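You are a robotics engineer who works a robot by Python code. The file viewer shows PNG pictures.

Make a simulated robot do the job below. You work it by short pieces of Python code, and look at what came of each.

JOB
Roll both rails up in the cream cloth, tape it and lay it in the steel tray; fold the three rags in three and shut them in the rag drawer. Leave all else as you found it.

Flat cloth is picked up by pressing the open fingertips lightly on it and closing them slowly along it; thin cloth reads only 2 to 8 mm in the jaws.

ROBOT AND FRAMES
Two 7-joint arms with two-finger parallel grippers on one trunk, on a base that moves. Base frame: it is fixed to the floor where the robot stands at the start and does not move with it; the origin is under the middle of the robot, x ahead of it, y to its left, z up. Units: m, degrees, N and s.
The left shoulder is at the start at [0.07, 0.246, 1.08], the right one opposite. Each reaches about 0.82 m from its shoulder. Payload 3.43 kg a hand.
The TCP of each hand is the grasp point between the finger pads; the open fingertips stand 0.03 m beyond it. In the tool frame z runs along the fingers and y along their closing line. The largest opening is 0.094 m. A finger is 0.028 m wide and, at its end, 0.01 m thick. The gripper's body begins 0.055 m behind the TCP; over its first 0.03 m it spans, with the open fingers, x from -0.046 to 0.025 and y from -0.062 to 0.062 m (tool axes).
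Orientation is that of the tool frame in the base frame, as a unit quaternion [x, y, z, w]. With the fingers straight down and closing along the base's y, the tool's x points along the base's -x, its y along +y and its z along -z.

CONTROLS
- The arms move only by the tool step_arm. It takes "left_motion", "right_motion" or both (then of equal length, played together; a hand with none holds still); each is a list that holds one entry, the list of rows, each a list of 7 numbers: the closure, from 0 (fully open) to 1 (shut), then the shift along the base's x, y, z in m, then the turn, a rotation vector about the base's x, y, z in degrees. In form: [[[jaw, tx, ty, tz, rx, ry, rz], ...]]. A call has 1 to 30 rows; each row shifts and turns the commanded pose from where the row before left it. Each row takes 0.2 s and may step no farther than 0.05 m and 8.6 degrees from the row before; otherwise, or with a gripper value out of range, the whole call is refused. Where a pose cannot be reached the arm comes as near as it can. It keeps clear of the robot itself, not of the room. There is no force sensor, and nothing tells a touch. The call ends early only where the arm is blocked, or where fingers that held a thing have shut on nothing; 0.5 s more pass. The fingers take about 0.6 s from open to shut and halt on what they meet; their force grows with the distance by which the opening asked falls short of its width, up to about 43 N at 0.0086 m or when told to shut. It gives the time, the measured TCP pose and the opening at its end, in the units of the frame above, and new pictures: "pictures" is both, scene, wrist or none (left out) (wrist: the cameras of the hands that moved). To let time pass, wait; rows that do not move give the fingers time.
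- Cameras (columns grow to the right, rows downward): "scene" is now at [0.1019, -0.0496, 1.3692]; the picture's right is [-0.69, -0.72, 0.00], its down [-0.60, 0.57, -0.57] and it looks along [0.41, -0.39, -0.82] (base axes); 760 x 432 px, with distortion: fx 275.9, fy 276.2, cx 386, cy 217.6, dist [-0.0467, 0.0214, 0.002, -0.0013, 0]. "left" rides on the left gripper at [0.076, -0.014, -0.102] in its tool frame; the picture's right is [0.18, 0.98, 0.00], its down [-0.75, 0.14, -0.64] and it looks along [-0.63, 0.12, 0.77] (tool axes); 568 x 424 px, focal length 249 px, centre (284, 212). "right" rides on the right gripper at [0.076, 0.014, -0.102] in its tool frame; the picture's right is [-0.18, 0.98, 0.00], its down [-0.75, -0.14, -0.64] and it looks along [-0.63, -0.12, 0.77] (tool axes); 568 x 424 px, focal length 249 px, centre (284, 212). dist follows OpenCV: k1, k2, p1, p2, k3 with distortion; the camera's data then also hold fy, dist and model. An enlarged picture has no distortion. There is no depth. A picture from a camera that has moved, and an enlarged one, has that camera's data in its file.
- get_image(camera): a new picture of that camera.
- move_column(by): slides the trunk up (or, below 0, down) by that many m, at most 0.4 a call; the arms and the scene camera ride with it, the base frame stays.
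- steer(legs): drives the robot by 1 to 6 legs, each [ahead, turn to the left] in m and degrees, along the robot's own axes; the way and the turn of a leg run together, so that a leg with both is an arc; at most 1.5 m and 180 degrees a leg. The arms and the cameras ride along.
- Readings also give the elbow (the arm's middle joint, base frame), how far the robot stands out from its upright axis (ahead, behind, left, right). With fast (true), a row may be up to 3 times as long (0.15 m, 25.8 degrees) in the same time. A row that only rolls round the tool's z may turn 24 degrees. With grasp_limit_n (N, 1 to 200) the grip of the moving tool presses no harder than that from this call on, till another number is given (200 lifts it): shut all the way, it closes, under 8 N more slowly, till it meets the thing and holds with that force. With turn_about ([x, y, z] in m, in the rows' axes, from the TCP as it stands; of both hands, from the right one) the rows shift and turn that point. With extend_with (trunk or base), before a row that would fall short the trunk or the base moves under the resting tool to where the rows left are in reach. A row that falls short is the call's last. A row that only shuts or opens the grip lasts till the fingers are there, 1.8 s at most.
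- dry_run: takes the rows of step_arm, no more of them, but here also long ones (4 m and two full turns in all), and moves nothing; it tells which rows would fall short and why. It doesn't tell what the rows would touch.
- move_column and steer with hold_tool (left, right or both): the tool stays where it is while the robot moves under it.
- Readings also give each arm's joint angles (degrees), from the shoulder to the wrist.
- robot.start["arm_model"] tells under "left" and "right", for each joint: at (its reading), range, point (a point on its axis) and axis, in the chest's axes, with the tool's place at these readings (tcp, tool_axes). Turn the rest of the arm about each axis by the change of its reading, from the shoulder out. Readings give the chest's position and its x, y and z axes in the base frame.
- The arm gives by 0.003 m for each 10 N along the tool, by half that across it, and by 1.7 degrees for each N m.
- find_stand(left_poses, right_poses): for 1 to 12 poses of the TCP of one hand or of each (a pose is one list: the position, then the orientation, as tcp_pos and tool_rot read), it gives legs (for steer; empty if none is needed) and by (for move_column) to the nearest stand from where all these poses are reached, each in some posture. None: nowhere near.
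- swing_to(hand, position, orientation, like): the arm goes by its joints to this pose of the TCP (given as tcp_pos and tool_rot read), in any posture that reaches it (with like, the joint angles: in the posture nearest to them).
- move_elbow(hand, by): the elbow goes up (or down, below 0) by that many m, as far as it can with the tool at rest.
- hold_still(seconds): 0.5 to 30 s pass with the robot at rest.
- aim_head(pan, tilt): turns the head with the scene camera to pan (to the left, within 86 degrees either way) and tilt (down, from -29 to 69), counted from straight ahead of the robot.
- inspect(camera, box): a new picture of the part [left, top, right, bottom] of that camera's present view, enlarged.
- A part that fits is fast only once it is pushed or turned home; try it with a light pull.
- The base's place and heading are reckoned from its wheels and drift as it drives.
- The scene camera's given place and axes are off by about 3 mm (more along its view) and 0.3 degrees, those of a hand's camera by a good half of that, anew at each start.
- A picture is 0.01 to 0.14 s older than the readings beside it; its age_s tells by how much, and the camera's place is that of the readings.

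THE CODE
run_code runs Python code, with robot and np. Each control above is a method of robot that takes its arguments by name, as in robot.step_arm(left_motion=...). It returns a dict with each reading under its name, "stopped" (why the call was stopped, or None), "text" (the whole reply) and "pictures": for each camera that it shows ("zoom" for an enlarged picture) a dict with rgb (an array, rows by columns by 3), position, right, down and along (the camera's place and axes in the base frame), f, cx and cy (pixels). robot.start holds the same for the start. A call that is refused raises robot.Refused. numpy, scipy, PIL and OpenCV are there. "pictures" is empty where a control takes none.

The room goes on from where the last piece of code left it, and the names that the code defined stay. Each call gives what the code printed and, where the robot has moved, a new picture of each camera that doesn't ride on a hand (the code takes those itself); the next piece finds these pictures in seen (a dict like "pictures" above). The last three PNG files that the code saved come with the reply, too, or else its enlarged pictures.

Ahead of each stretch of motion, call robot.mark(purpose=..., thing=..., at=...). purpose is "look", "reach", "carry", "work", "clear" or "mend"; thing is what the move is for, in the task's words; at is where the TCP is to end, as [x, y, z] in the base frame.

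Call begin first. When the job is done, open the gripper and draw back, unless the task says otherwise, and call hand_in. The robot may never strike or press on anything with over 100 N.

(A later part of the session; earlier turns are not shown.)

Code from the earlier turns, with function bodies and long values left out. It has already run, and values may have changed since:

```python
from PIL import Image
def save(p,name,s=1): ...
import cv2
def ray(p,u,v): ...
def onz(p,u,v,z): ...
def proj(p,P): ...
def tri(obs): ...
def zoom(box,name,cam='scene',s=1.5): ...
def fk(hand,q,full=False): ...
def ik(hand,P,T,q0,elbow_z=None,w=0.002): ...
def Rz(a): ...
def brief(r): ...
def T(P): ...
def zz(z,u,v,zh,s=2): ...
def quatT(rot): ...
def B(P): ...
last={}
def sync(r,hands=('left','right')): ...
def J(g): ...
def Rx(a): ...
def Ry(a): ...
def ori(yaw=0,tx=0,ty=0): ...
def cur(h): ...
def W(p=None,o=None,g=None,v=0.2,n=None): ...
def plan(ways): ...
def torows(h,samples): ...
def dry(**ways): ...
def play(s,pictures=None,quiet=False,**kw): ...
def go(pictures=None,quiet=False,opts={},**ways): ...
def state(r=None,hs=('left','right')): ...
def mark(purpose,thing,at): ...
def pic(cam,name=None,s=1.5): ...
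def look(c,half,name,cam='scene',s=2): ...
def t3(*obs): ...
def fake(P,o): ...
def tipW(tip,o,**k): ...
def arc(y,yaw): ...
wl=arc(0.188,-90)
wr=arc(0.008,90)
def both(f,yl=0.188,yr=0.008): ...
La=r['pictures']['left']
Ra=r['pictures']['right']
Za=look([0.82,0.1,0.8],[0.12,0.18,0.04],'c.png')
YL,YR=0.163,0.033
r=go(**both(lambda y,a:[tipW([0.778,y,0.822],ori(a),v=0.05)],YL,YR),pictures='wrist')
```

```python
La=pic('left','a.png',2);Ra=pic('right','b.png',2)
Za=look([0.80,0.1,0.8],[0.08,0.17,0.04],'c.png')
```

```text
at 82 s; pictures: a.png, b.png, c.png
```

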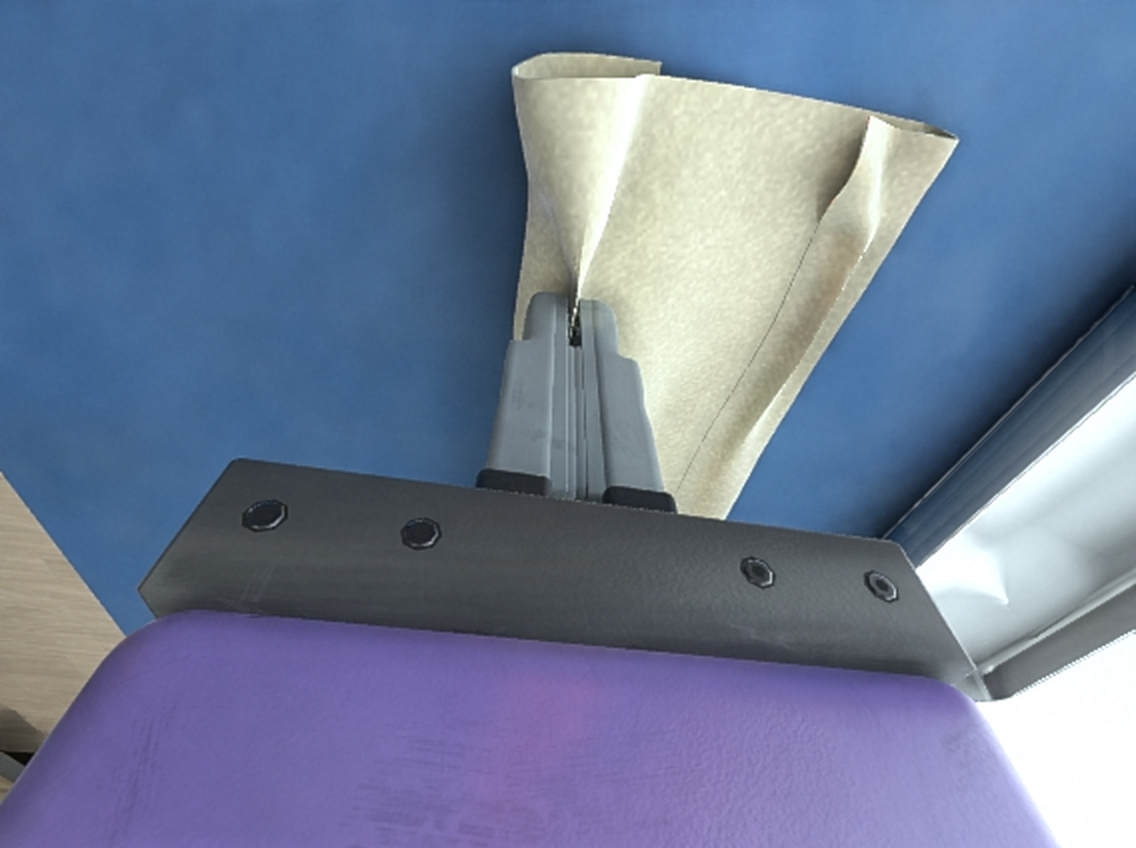

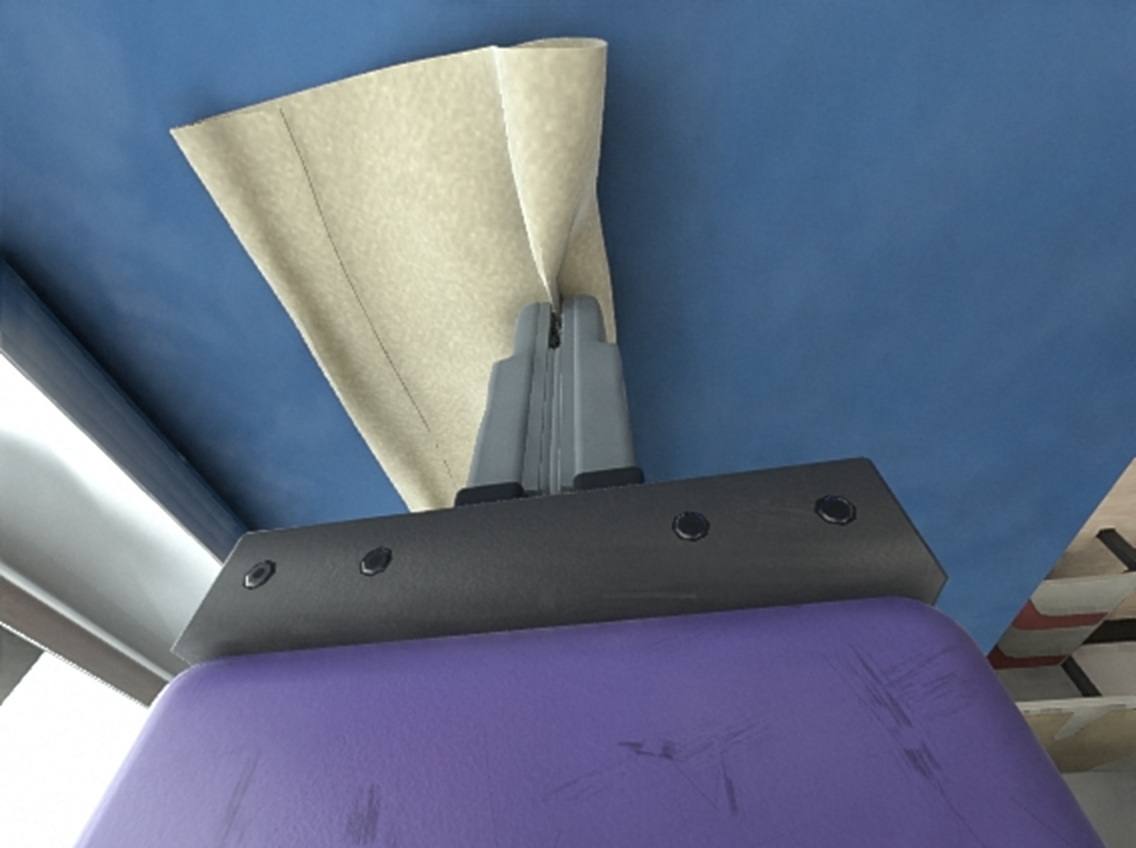

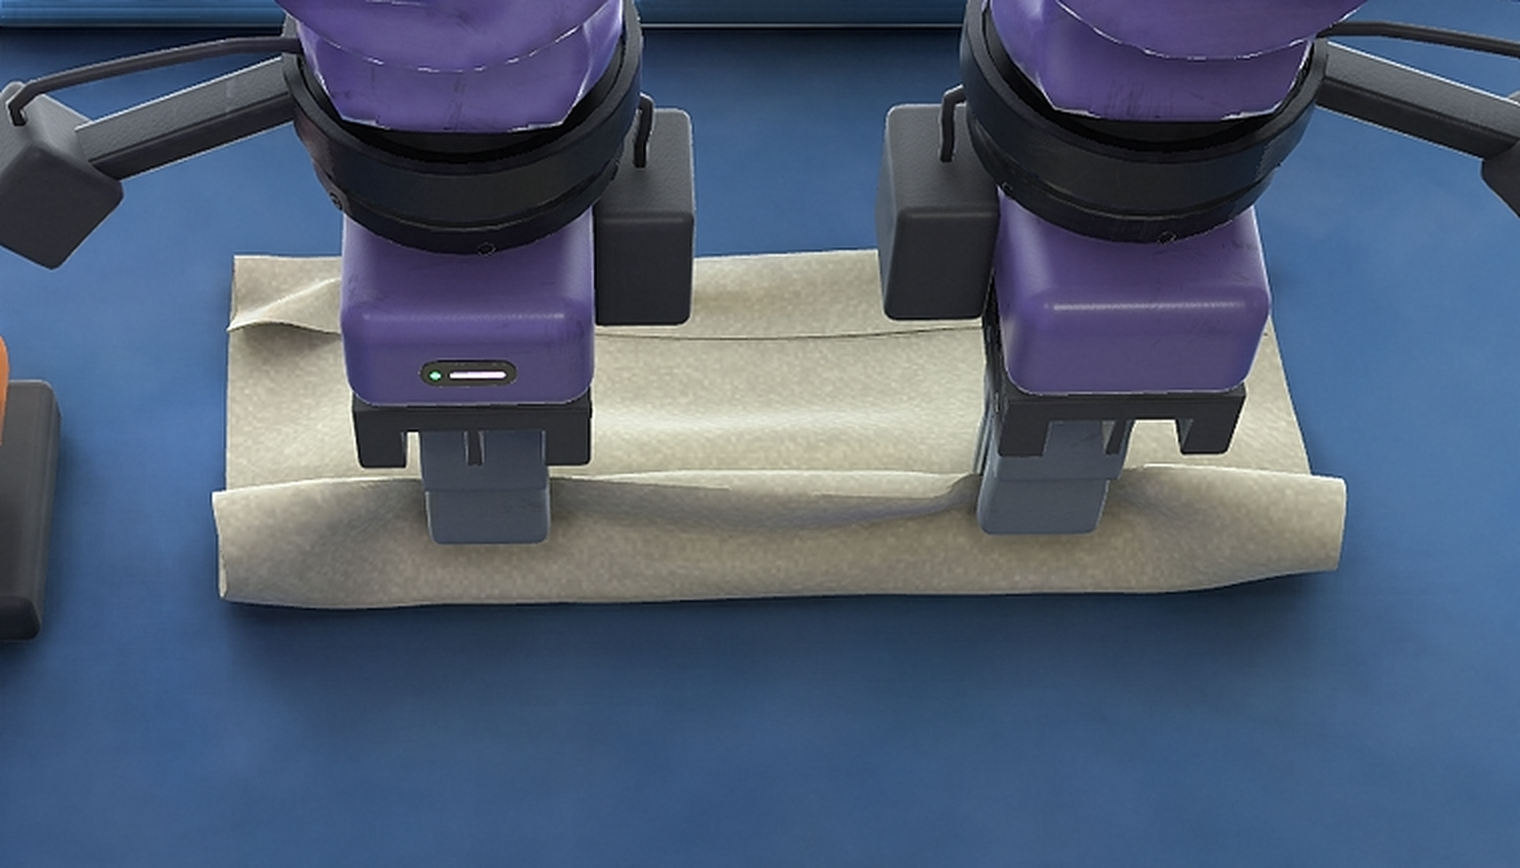

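```python
zl=robot.inspect(camera='left',box=[220,10,420,230])['pictures']['zoom'];save(zl,'a.png',2)
zr=robot.inspect(camera='right',box=[150,10,350,230])['pictures']['zoom'];save(zr,'b.png',2)
print(zz(Za,800,420,0.808),zz(Za,800,598,0.806),zz(Za,800,337,0.803),zz(Za,800,252,0.803))
Zb=look([0.80,0.1,0.8],[0.06,0.06,0.03],'c.png')
```

```text
[0.8095 0.0855 0.808 ] [0.7578 0.0881 0.806 ] [0.8395 0.0835 0.803 ] [0.8678 0.082  0.803 ]
at 82 s; pictures: a.png, b.png, c.png
```

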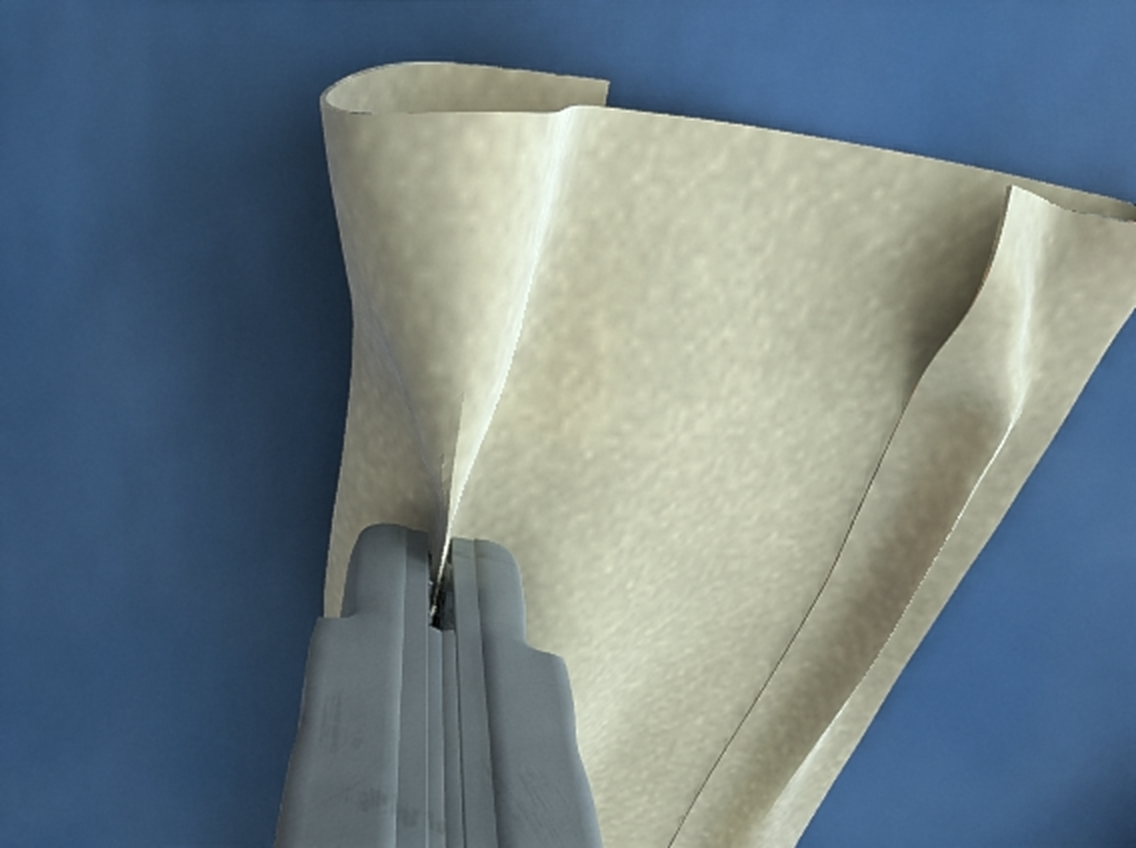

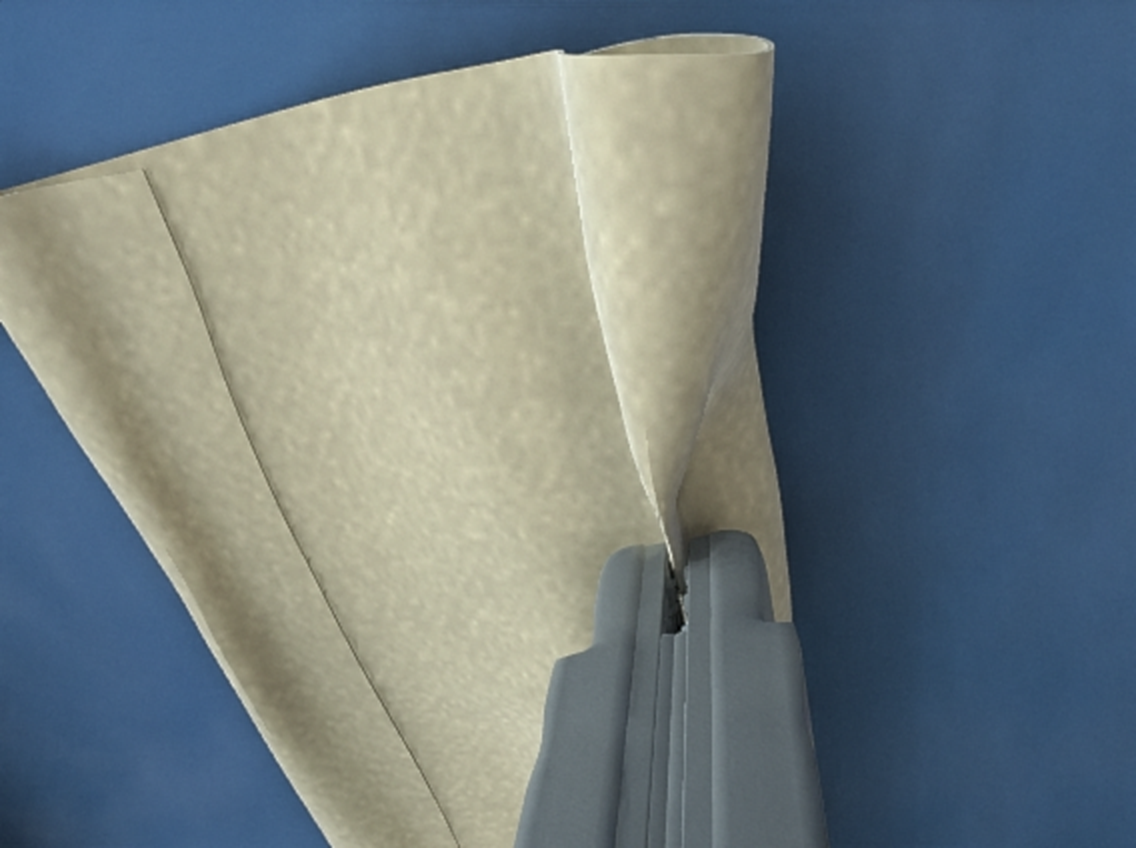

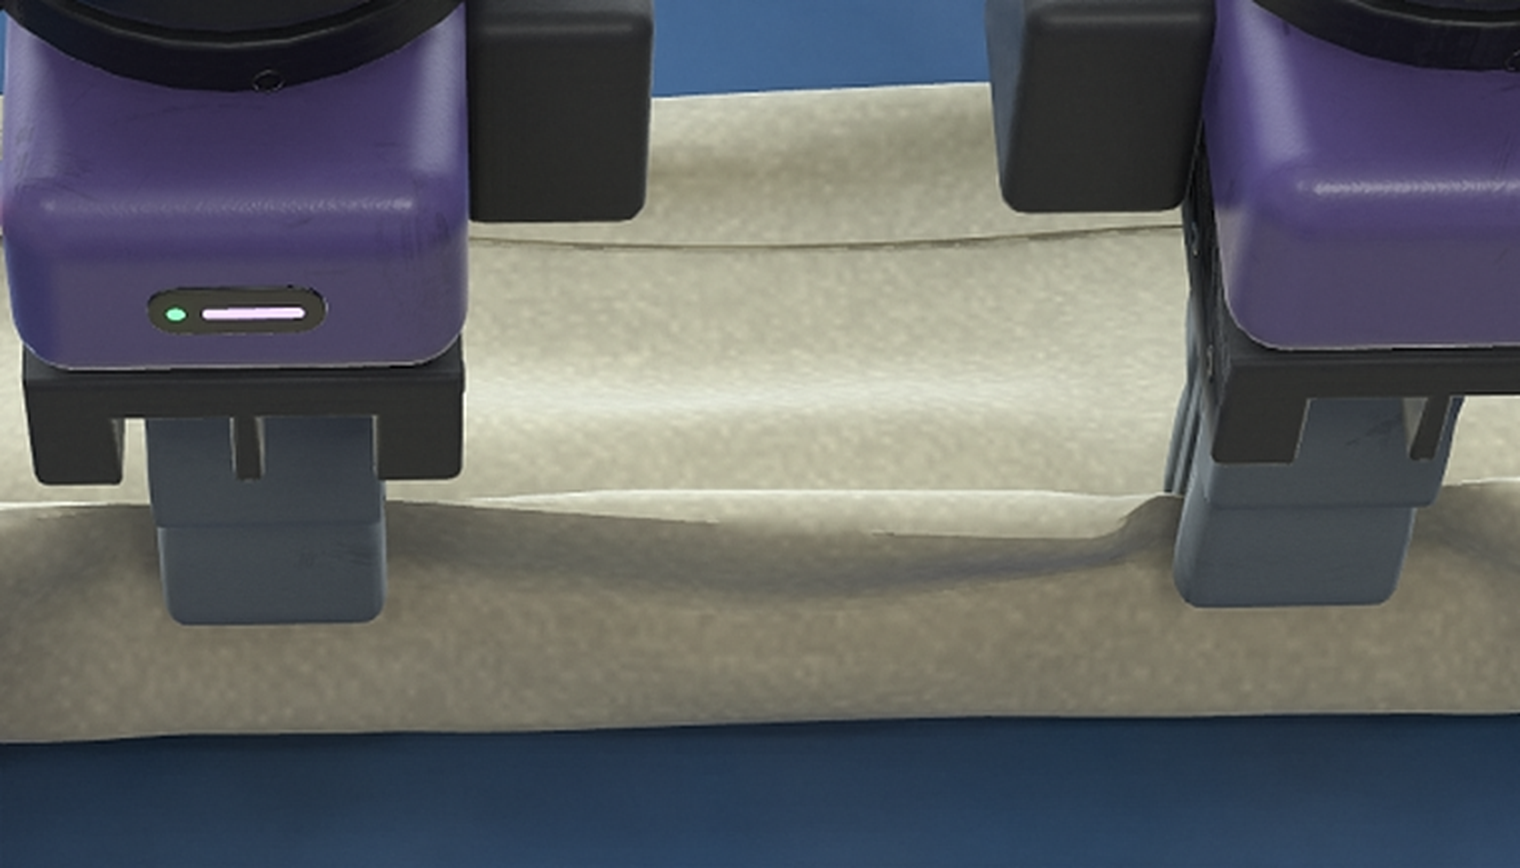

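```python
mark('mend','cream cloth: draw the pleat out',[0.86,YL,0.83])
r=go(**both(lambda y,a:[W(g=0.02,n=1),W(n=1),tipW([0.779,y,0.845],ori(a),v=0.1),tipW([0.826,y,0.838],ori(a),g=0.006,v=0.12),tipW([0.828,y,0.812],ori(a),v=0.1)],YL,YR),pictures='wrist',quiet=True)
La=r['pictures']['left'];save(La,'a.png',1.5)
r=go(**both(lambda y,a:[tipW([0.829,y,0.7998],ori(a),v=0.04),W(n=1)],YL,YR))
r=go(**both(lambda y,a:[tipW([0.856,y,0.7998],ori(a),v=0.04),W(n=1)],YL,YR),pictures='wrist')
La=r['pictures']['left'];save(La,'b.png',1.5)
Za=look([0.82,0.1,0.8],[0.1,0.17,0.04],'c.png')
```

```text
t=85.9 left at [0.8294 0.163  0.8316] err [0.3804 0.0101 1.8   ] mm 0.2deg gap 0.0055 q [103.0, 12.8, 62.9, 79.3, -48.4, -82.0, -5.5] el [0.6509 0.4259 1.131 ] chest z 1.0793
t=85.9 right at [0.8293 0.0329 0.8309] err [ 0.3163 -0.0935  1.1   ] mm 0.2deg gap 0.0055 q [102.4, 27.0, 64.3, 87.8, -53.1, -84.0, -10.4] el [ 0.6257 -0.2134  1.125 ] chest z 1.0793
t=87.2 left at [0.8551 0.1626 0.8315] err [-0.8804 -0.3816  1.7   ] mm 0.2deg gap 0.0055 q [101.1, 10.0, 63.2, 71.1, -46.2, -83.9, -9.8] el [0.6534 0.411  1.122 ] chest z 1.0791
t=87.2 right at [0.8557 0.033  0.8309] err [-0.2672  0.0356  1.1   ] mm 0.2deg gap 0.0055 q [100.9, 23.7, 64.7, 79.8, -50.9, -85.2, -14.6] el [ 0.6322 -0.1968  1.119 ] chest z 1.0791
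at 87 s; pictures: scene, a.png, b.png, c.png
```

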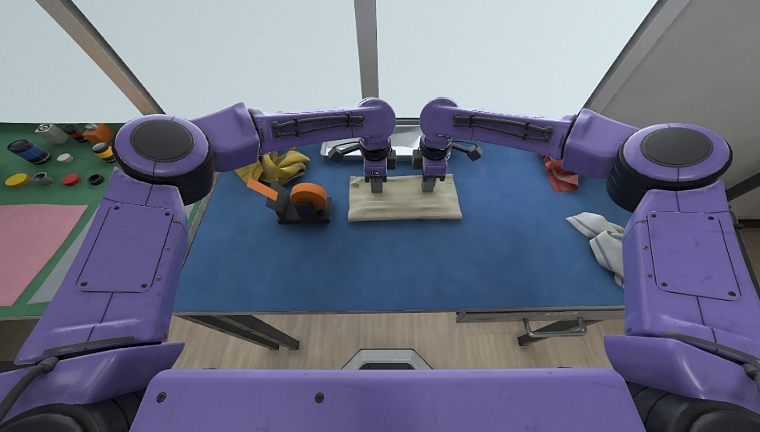

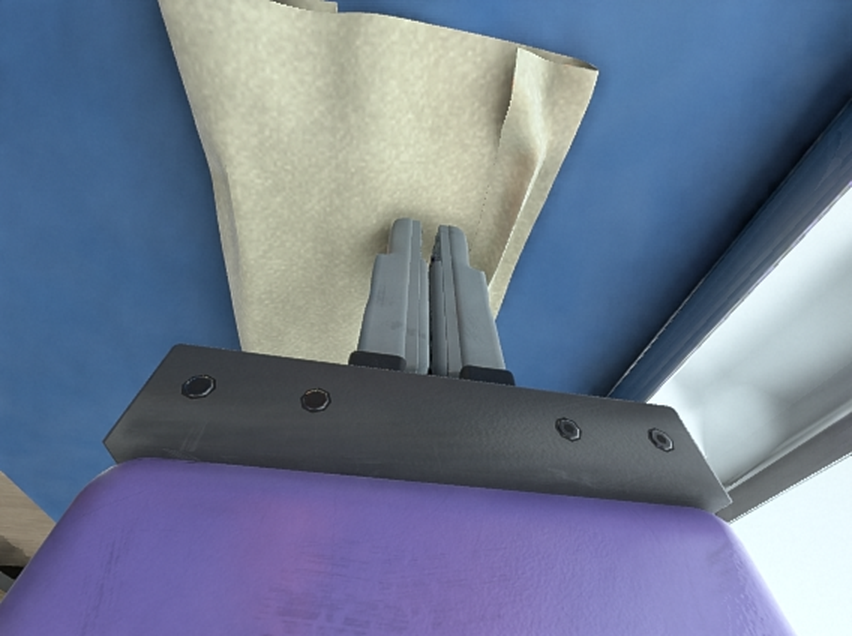

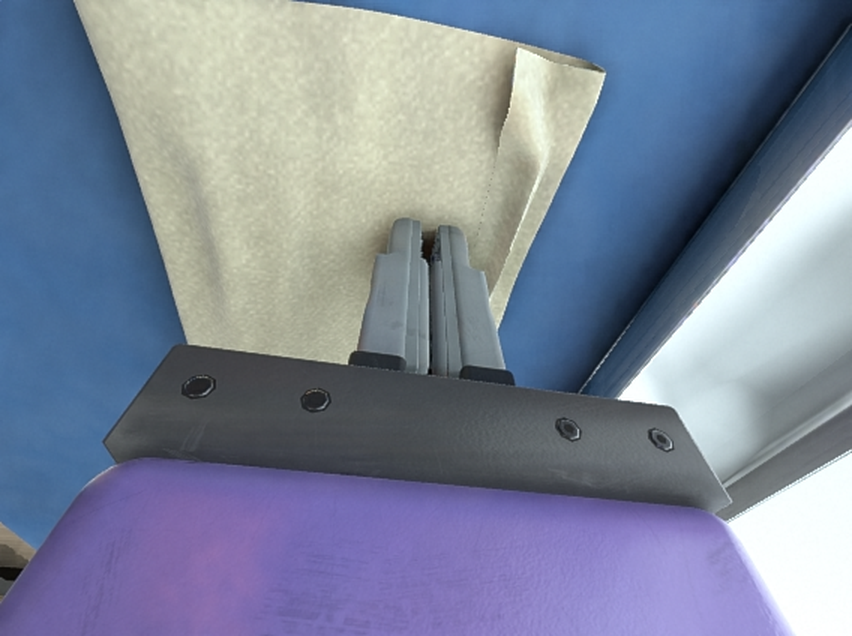

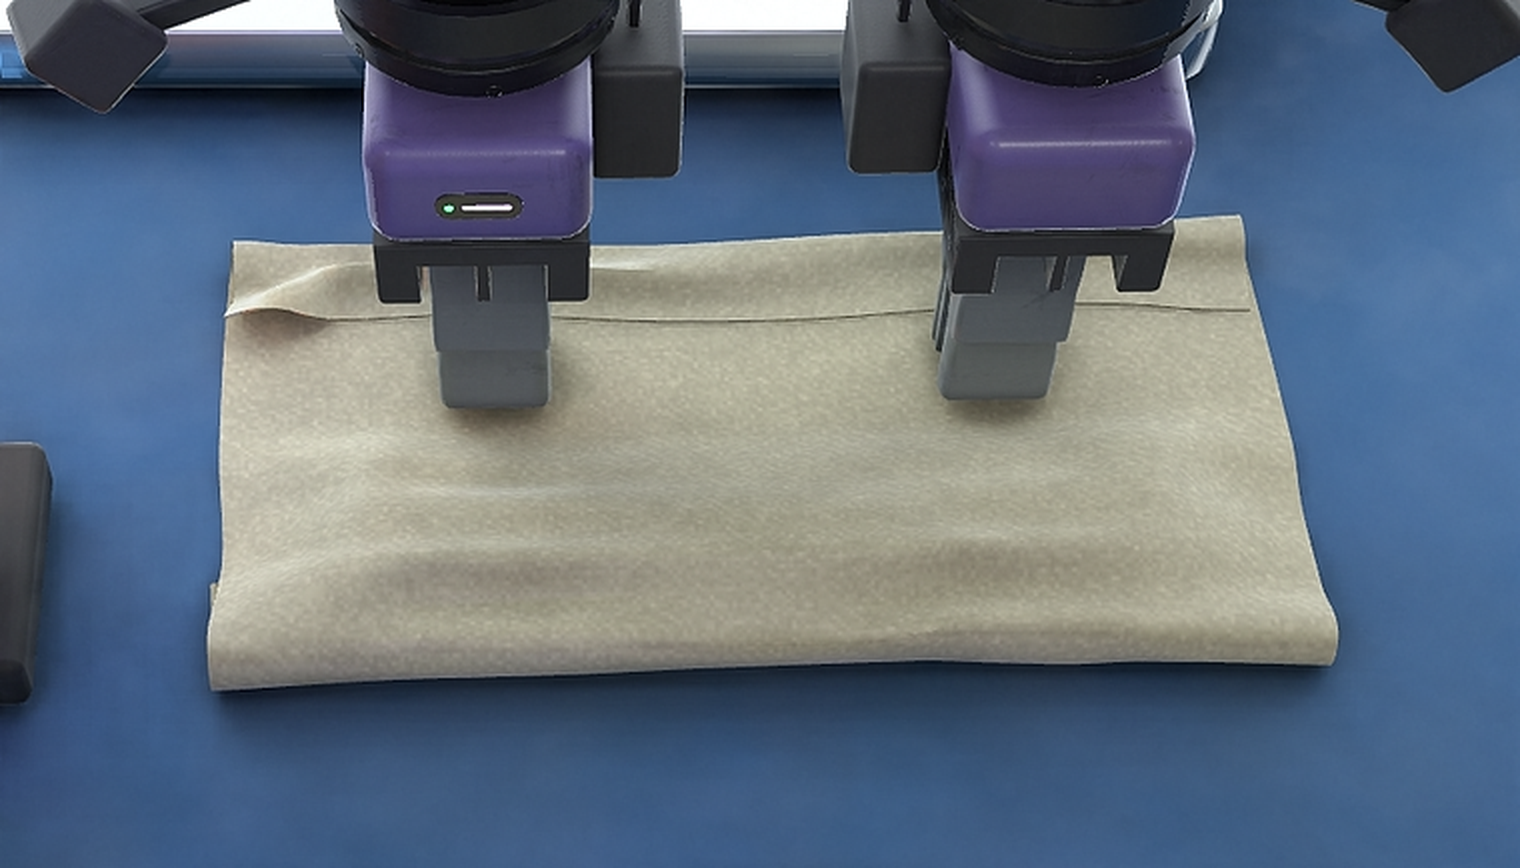

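```python
for v in(675,625,575,545,492,440): print(v,zz(Za,520,v,0.812),zz(Za,1000,v-10,0.812))
print('margin corner',zz(Za,211,585,0.801),'fold',zz(Za,520,678,0.804),zz(Za,1000,660,0.804))
def stretch(p,name,s=2,lo=2,hi=98,blur=1.5):
    g=cv2.GaussianBlur(p['rgb'].astype(np.float32),(0,0),blur)
    m=(g[...,0]>g[...,2])&(g[...,0]>90)
    y=g.mean(2);a,b=np.percentile(y[m],[lo,hi]);im=np.clip((y-a)/(b-a),0,1)*255
    Image.fromarray(im.astype(np.uint8)).resize((int(im.shape[1]*s),int(im.shape[0]*s)),Image.LANCZOS).save(name)
stretch(Za,'a.png')
La=pic('left');Ra=pic('right');stretch(La,'b.png');stretch(Ra,'c.png')
```

```text
675 [0.7511 0.1546 0.812 ] [0.7525 0.0397 0.812 ]
625 [0.7653 0.1546 0.812 ] [0.7667 0.0384 0.812 ]
575 [0.7798 0.1546 0.812 ] [0.7812 0.037  0.812 ]
545 [0.7886 0.1546 0.812 ] [0.7901 0.0362 0.812 ]
492 [0.8046 0.1546 0.812 ] [0.8062 0.0347 0.812 ]
440 [0.8207 0.1546 0.812 ] [0.8223 0.0332 0.812 ]
margin corner [0.7851 0.2316 0.801 ] fold [0.7552 0.1547 0.804 ] [0.7588 0.0381 0.804 ]
at 87 s; pictures: a.png, b.png, c.png
```

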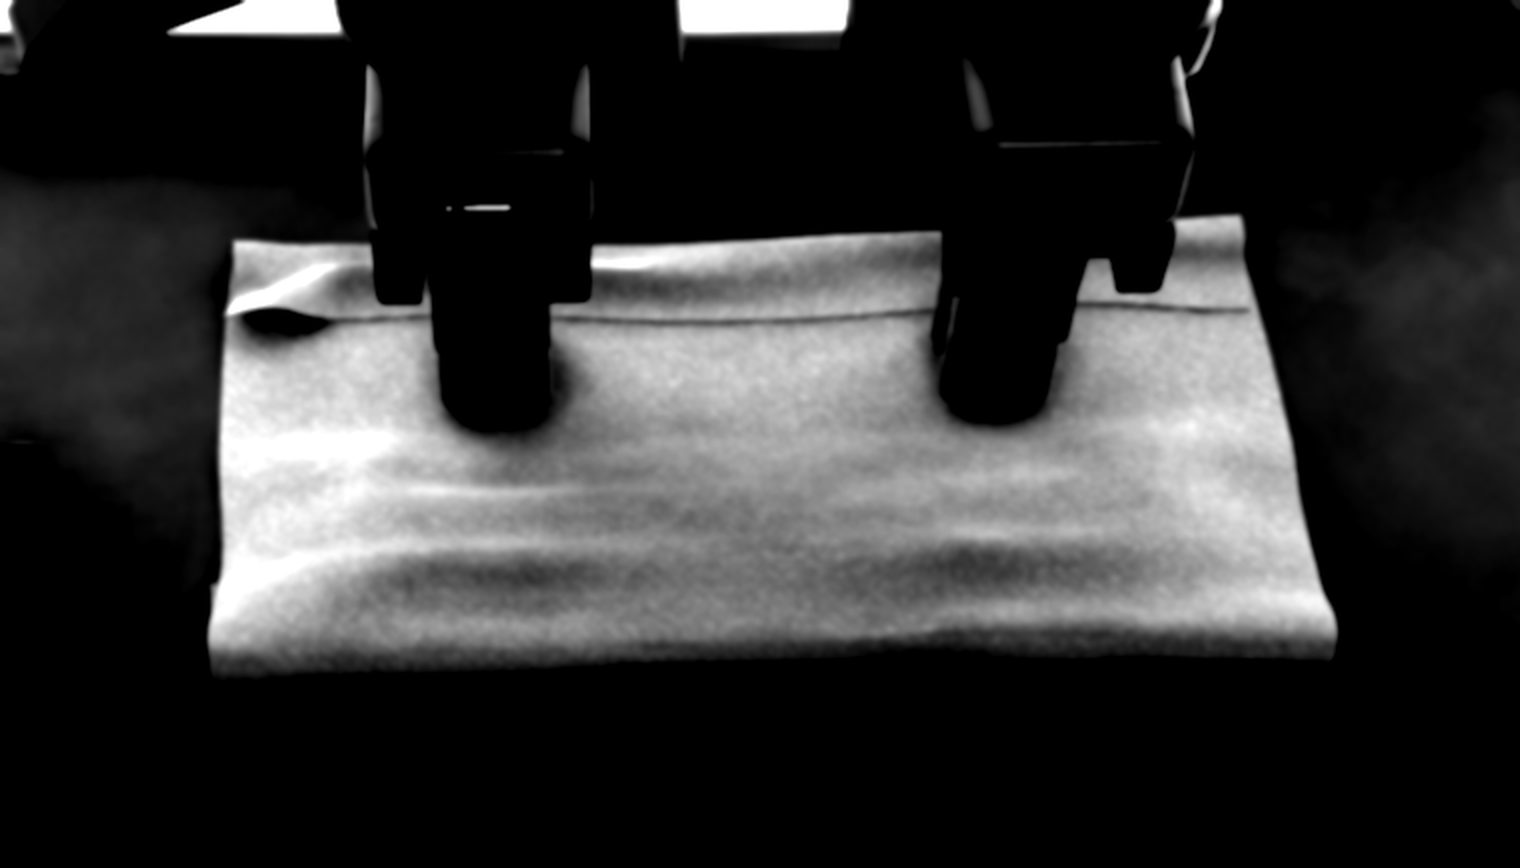

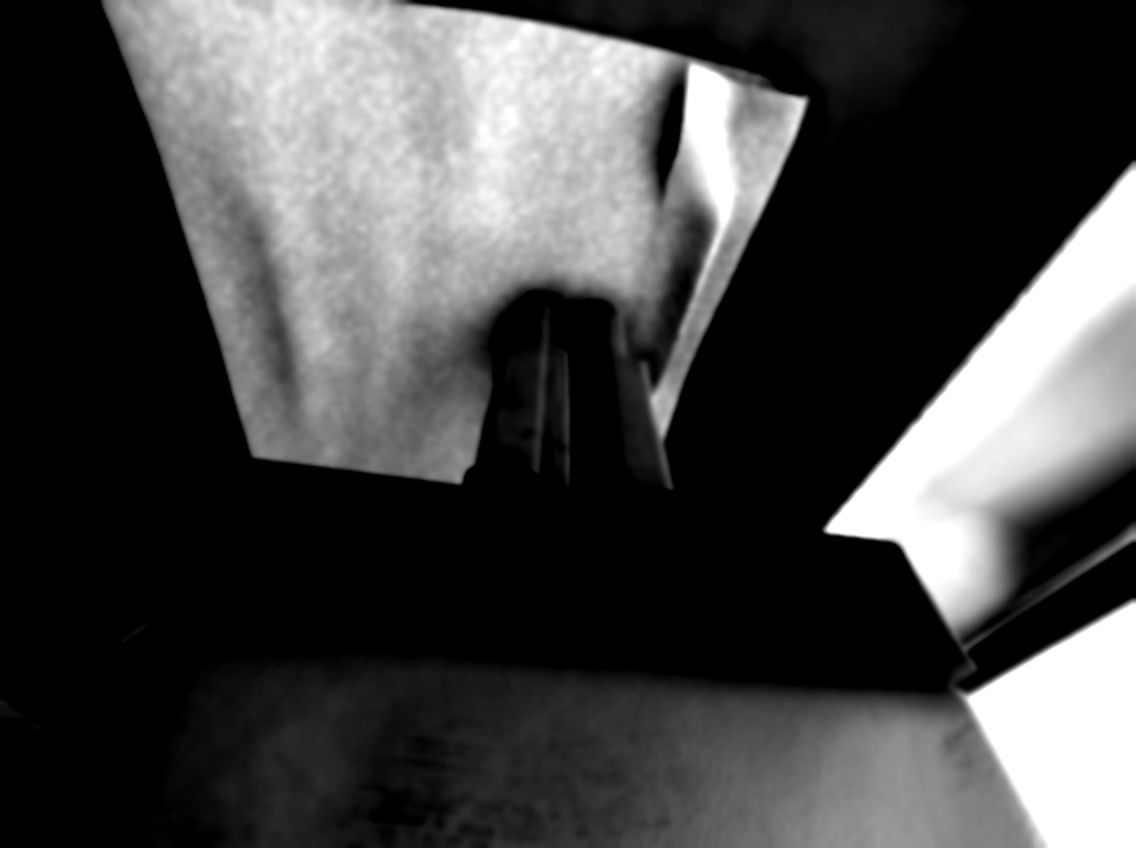

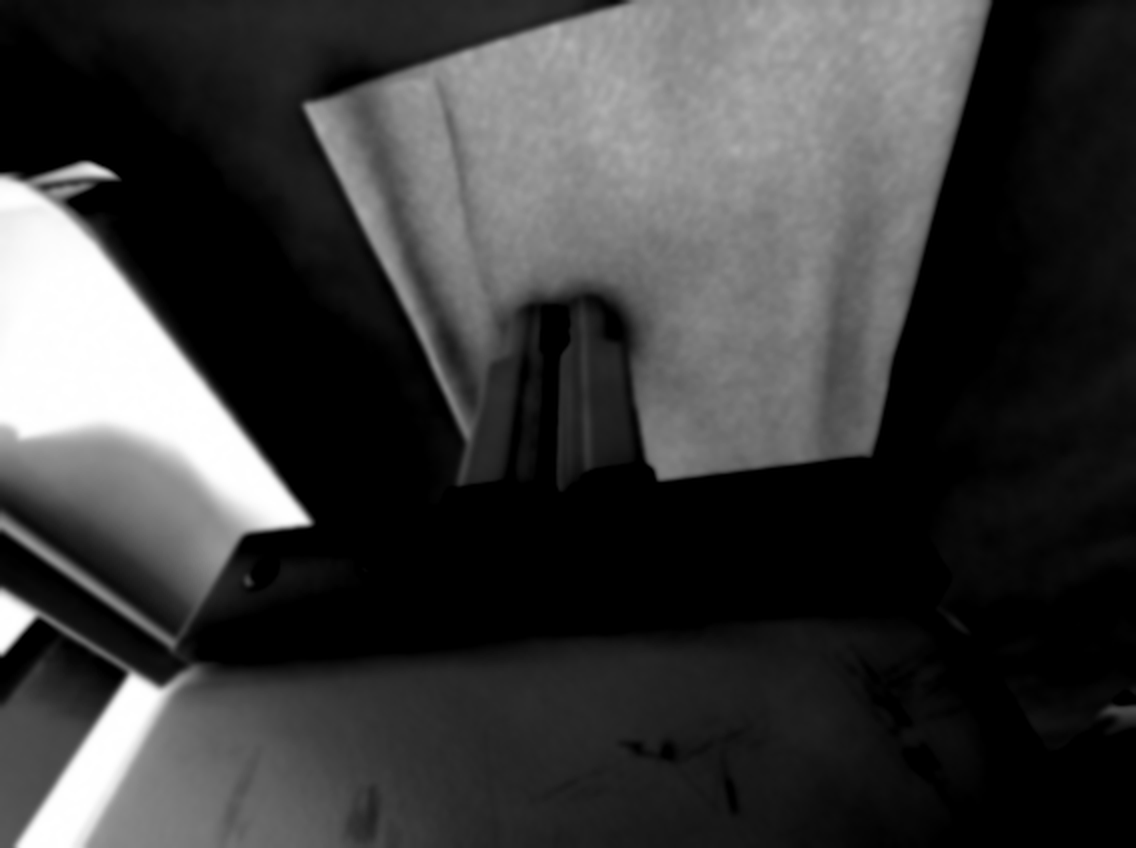

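```python
mark('mend','rails in the cloth: grip again',[0.778,YL,0.83])
r=go(**both(lambda y,a:[tipW([0.852,y,0.835],ori(a),v=0.12),tipW([0.778,y,0.838],ori(a),g=0.05,v=0.15),W(n=1),tipW([0.778,y,0.815],ori(a),v=0.1),tipW([0.778,y,0.8012],ori(a),v=0.04),W(n=1)],YL,YR))
La=pic('left','a.png',1.5)
r=go(**both(lambda y,a:[tipW([0.7775,y,0.7995],ori(a),g=0.034,n=4),W(g=0.02,n=2),W(n=3)],YL,YR),opts=dict(grasp_limit_n=20))
La=pic('left','b.png',1.5)
r=go(**both(lambda y,a:[tipW([0.7775,y,0.807],ori(a),v=0.01)],YL,YR))
La=pic('left','c.png',1.5)
```

```text
t=89.5 left at [0.7774 0.1625 0.8431] err [-0.637  -0.5215 11.9   ] mm 1.5deg gap 0.0502 q [107.5, 16.8, 61.9, 93.6, -52.3, -78.4, 2.8] el [0.6429 0.4454 1.154 ] chest z 1.0811
t=89.5 right at [0.7777 0.0333 0.8424] err [-0.2657  0.3445 11.2   ] mm 1.4deg gap 0.0504 q [106.5, 32.1, 62.6, 101.8, -57.1, -81.7, -2.5] el [ 0.6109 -0.2367  1.142 ] chest z 1.0811
t=93.0 left at [0.7788 0.1622 0.8439] err [ 1.3108 -0.8109 14.4   ] mm 1.6deg gap 0.021 q [107.8, 16.7, 61.8, 93.3, -51.9, -78.4, 2.5] el [0.6429 0.4454 1.154 ] chest z 1.0804
t=93.0 right at [0.7786 0.0345 0.8433] err [ 1.148   1.4604 13.8   ] mm 1.4deg gap 0.0206 q [105.6, 32.5, 64.0, 101.7, -57.3, -82.7, -1.9] el [ 0.6115 -0.2386  1.138 ] chest z 1.0804
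t=94.1 left at [0.7784 0.1625 0.8443] err [ 0.907  -0.5161  7.3   ] mm 0.7deg gap 0.0204 q [107.6, 17.0, 62.5, 93.4, -51.1, -79.6, 2.6] el [0.6426 0.4464 1.152 ] chest z 1.079
t=94.1 right at [0.7786 0.0341 0.8436] err [1.1401 1.1443 6.6   ] mm 0.8deg gap 0.0204 q [106.1, 32.5, 63.9, 101.7, -56.1, -83.3, -2.1] el [ 0.6105 -0.2389  1.138 ] chest z 1.079
at 94 s; pictures: scene, a.png, b.png, c.png
```

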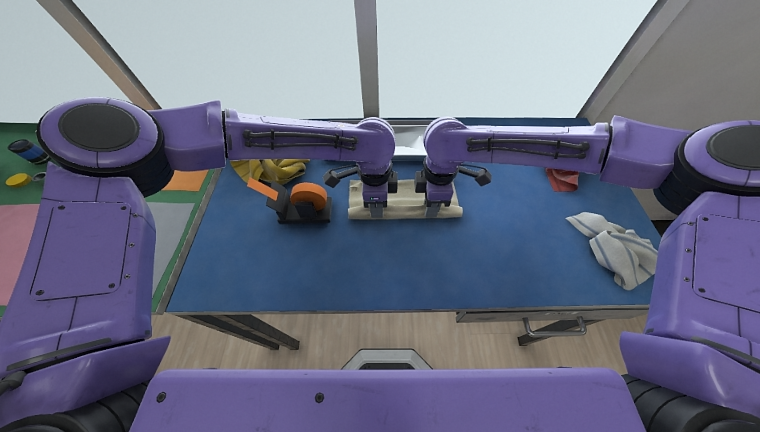

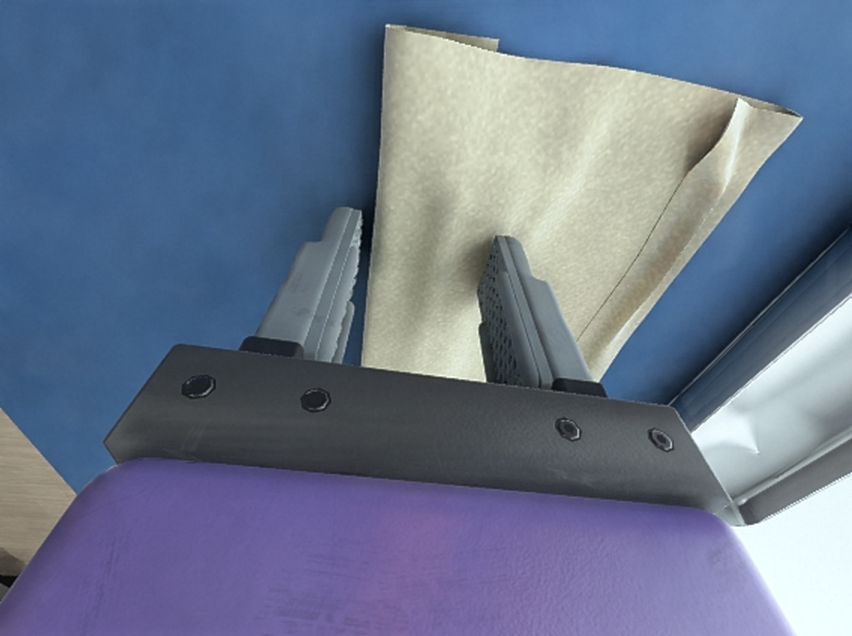

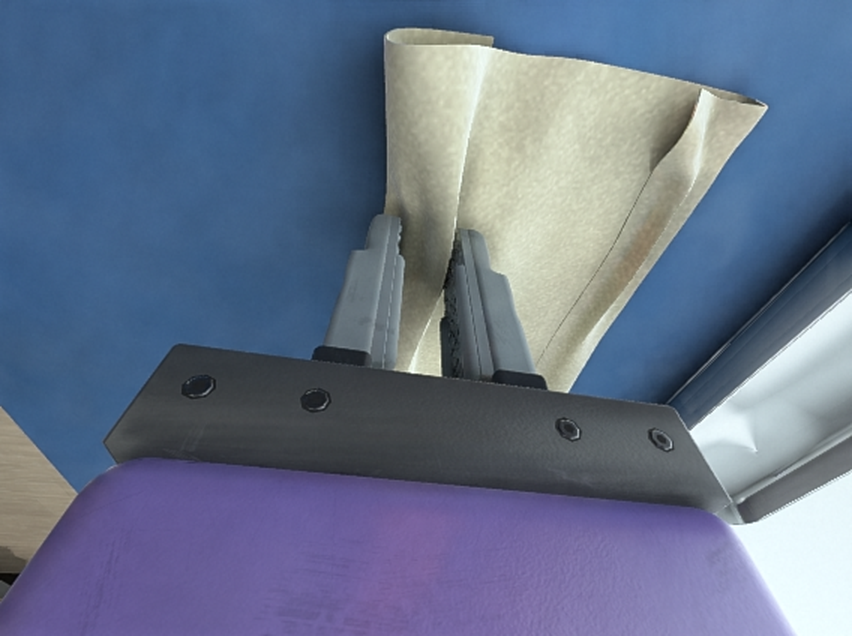

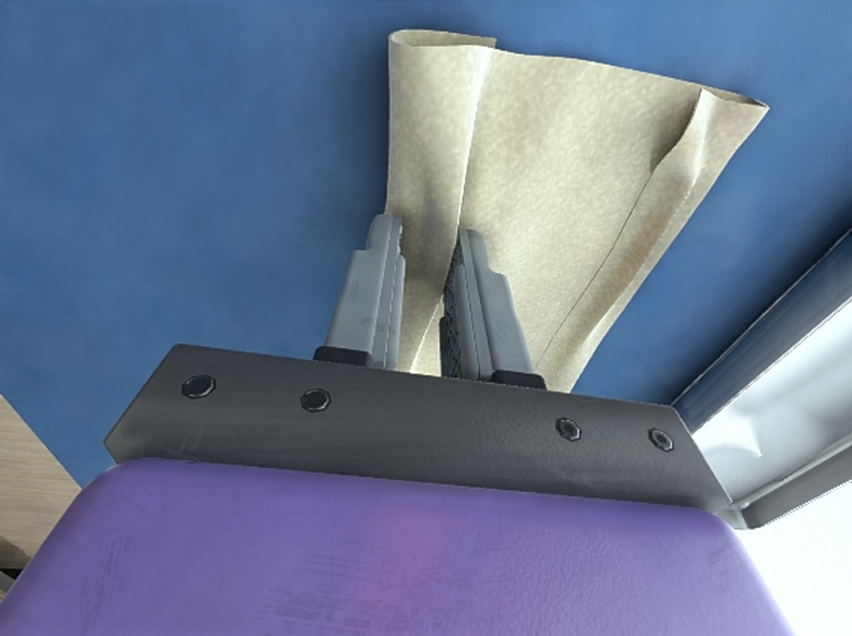

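```python
def chk(lim=4.0):
    for h in('left','right'):
        e=(T(last[h+'_tcp_pos'])-cur(h)[0])*1000
        assert np.linalg.norm(e)<lim,(h,e)
mark('mend','cream cloth: open the flap again',[0.85,0.188,0.83])
r=go(**both(lambda y,a:[tipW([0.778,y,0.818],ori(a),g=0.026,v=0.06),tipW([0.78,y,0.85],ori(a),v=0.12)],YL,YR),quiet=True)
r=go(**both(lambda y,a:[tipW([0.848,y,0.84],ori(a),g=0.03,v=0.15)]),pictures='wrist')
La=r['pictures']['left'];save(La,'a.png',2);Ra=r['pictures']['right'];save(Ra,'b.png',2)
Za=look([0.82,0.1,0.8],[0.1,0.17,0.04],'c.png')
```

```text
t=97.7 left at [0.8487 0.1876 0.8689] err [ 0.724  -0.3581 -1.1   ] mm 0.3deg gap 0.0294 q [105.5, 16.1, 64.8, 77.9, -44.6, -87.4, -8.1] el [0.6459 0.4422 1.144 ] chest z 1.0795
t=97.7 right at [0.8488 0.0079 0.8696] err [ 0.7767 -0.0964 -0.4   ] mm 0.4deg gap 0.0294 q [105.4, 29.3, 65.8, 85.2, -48.6, -89.7, -13.0] el [ 0.6182 -0.223   1.138 ] chest z 1.0795
at 98 s; pictures: scene, a.png, b.png, c.png
```

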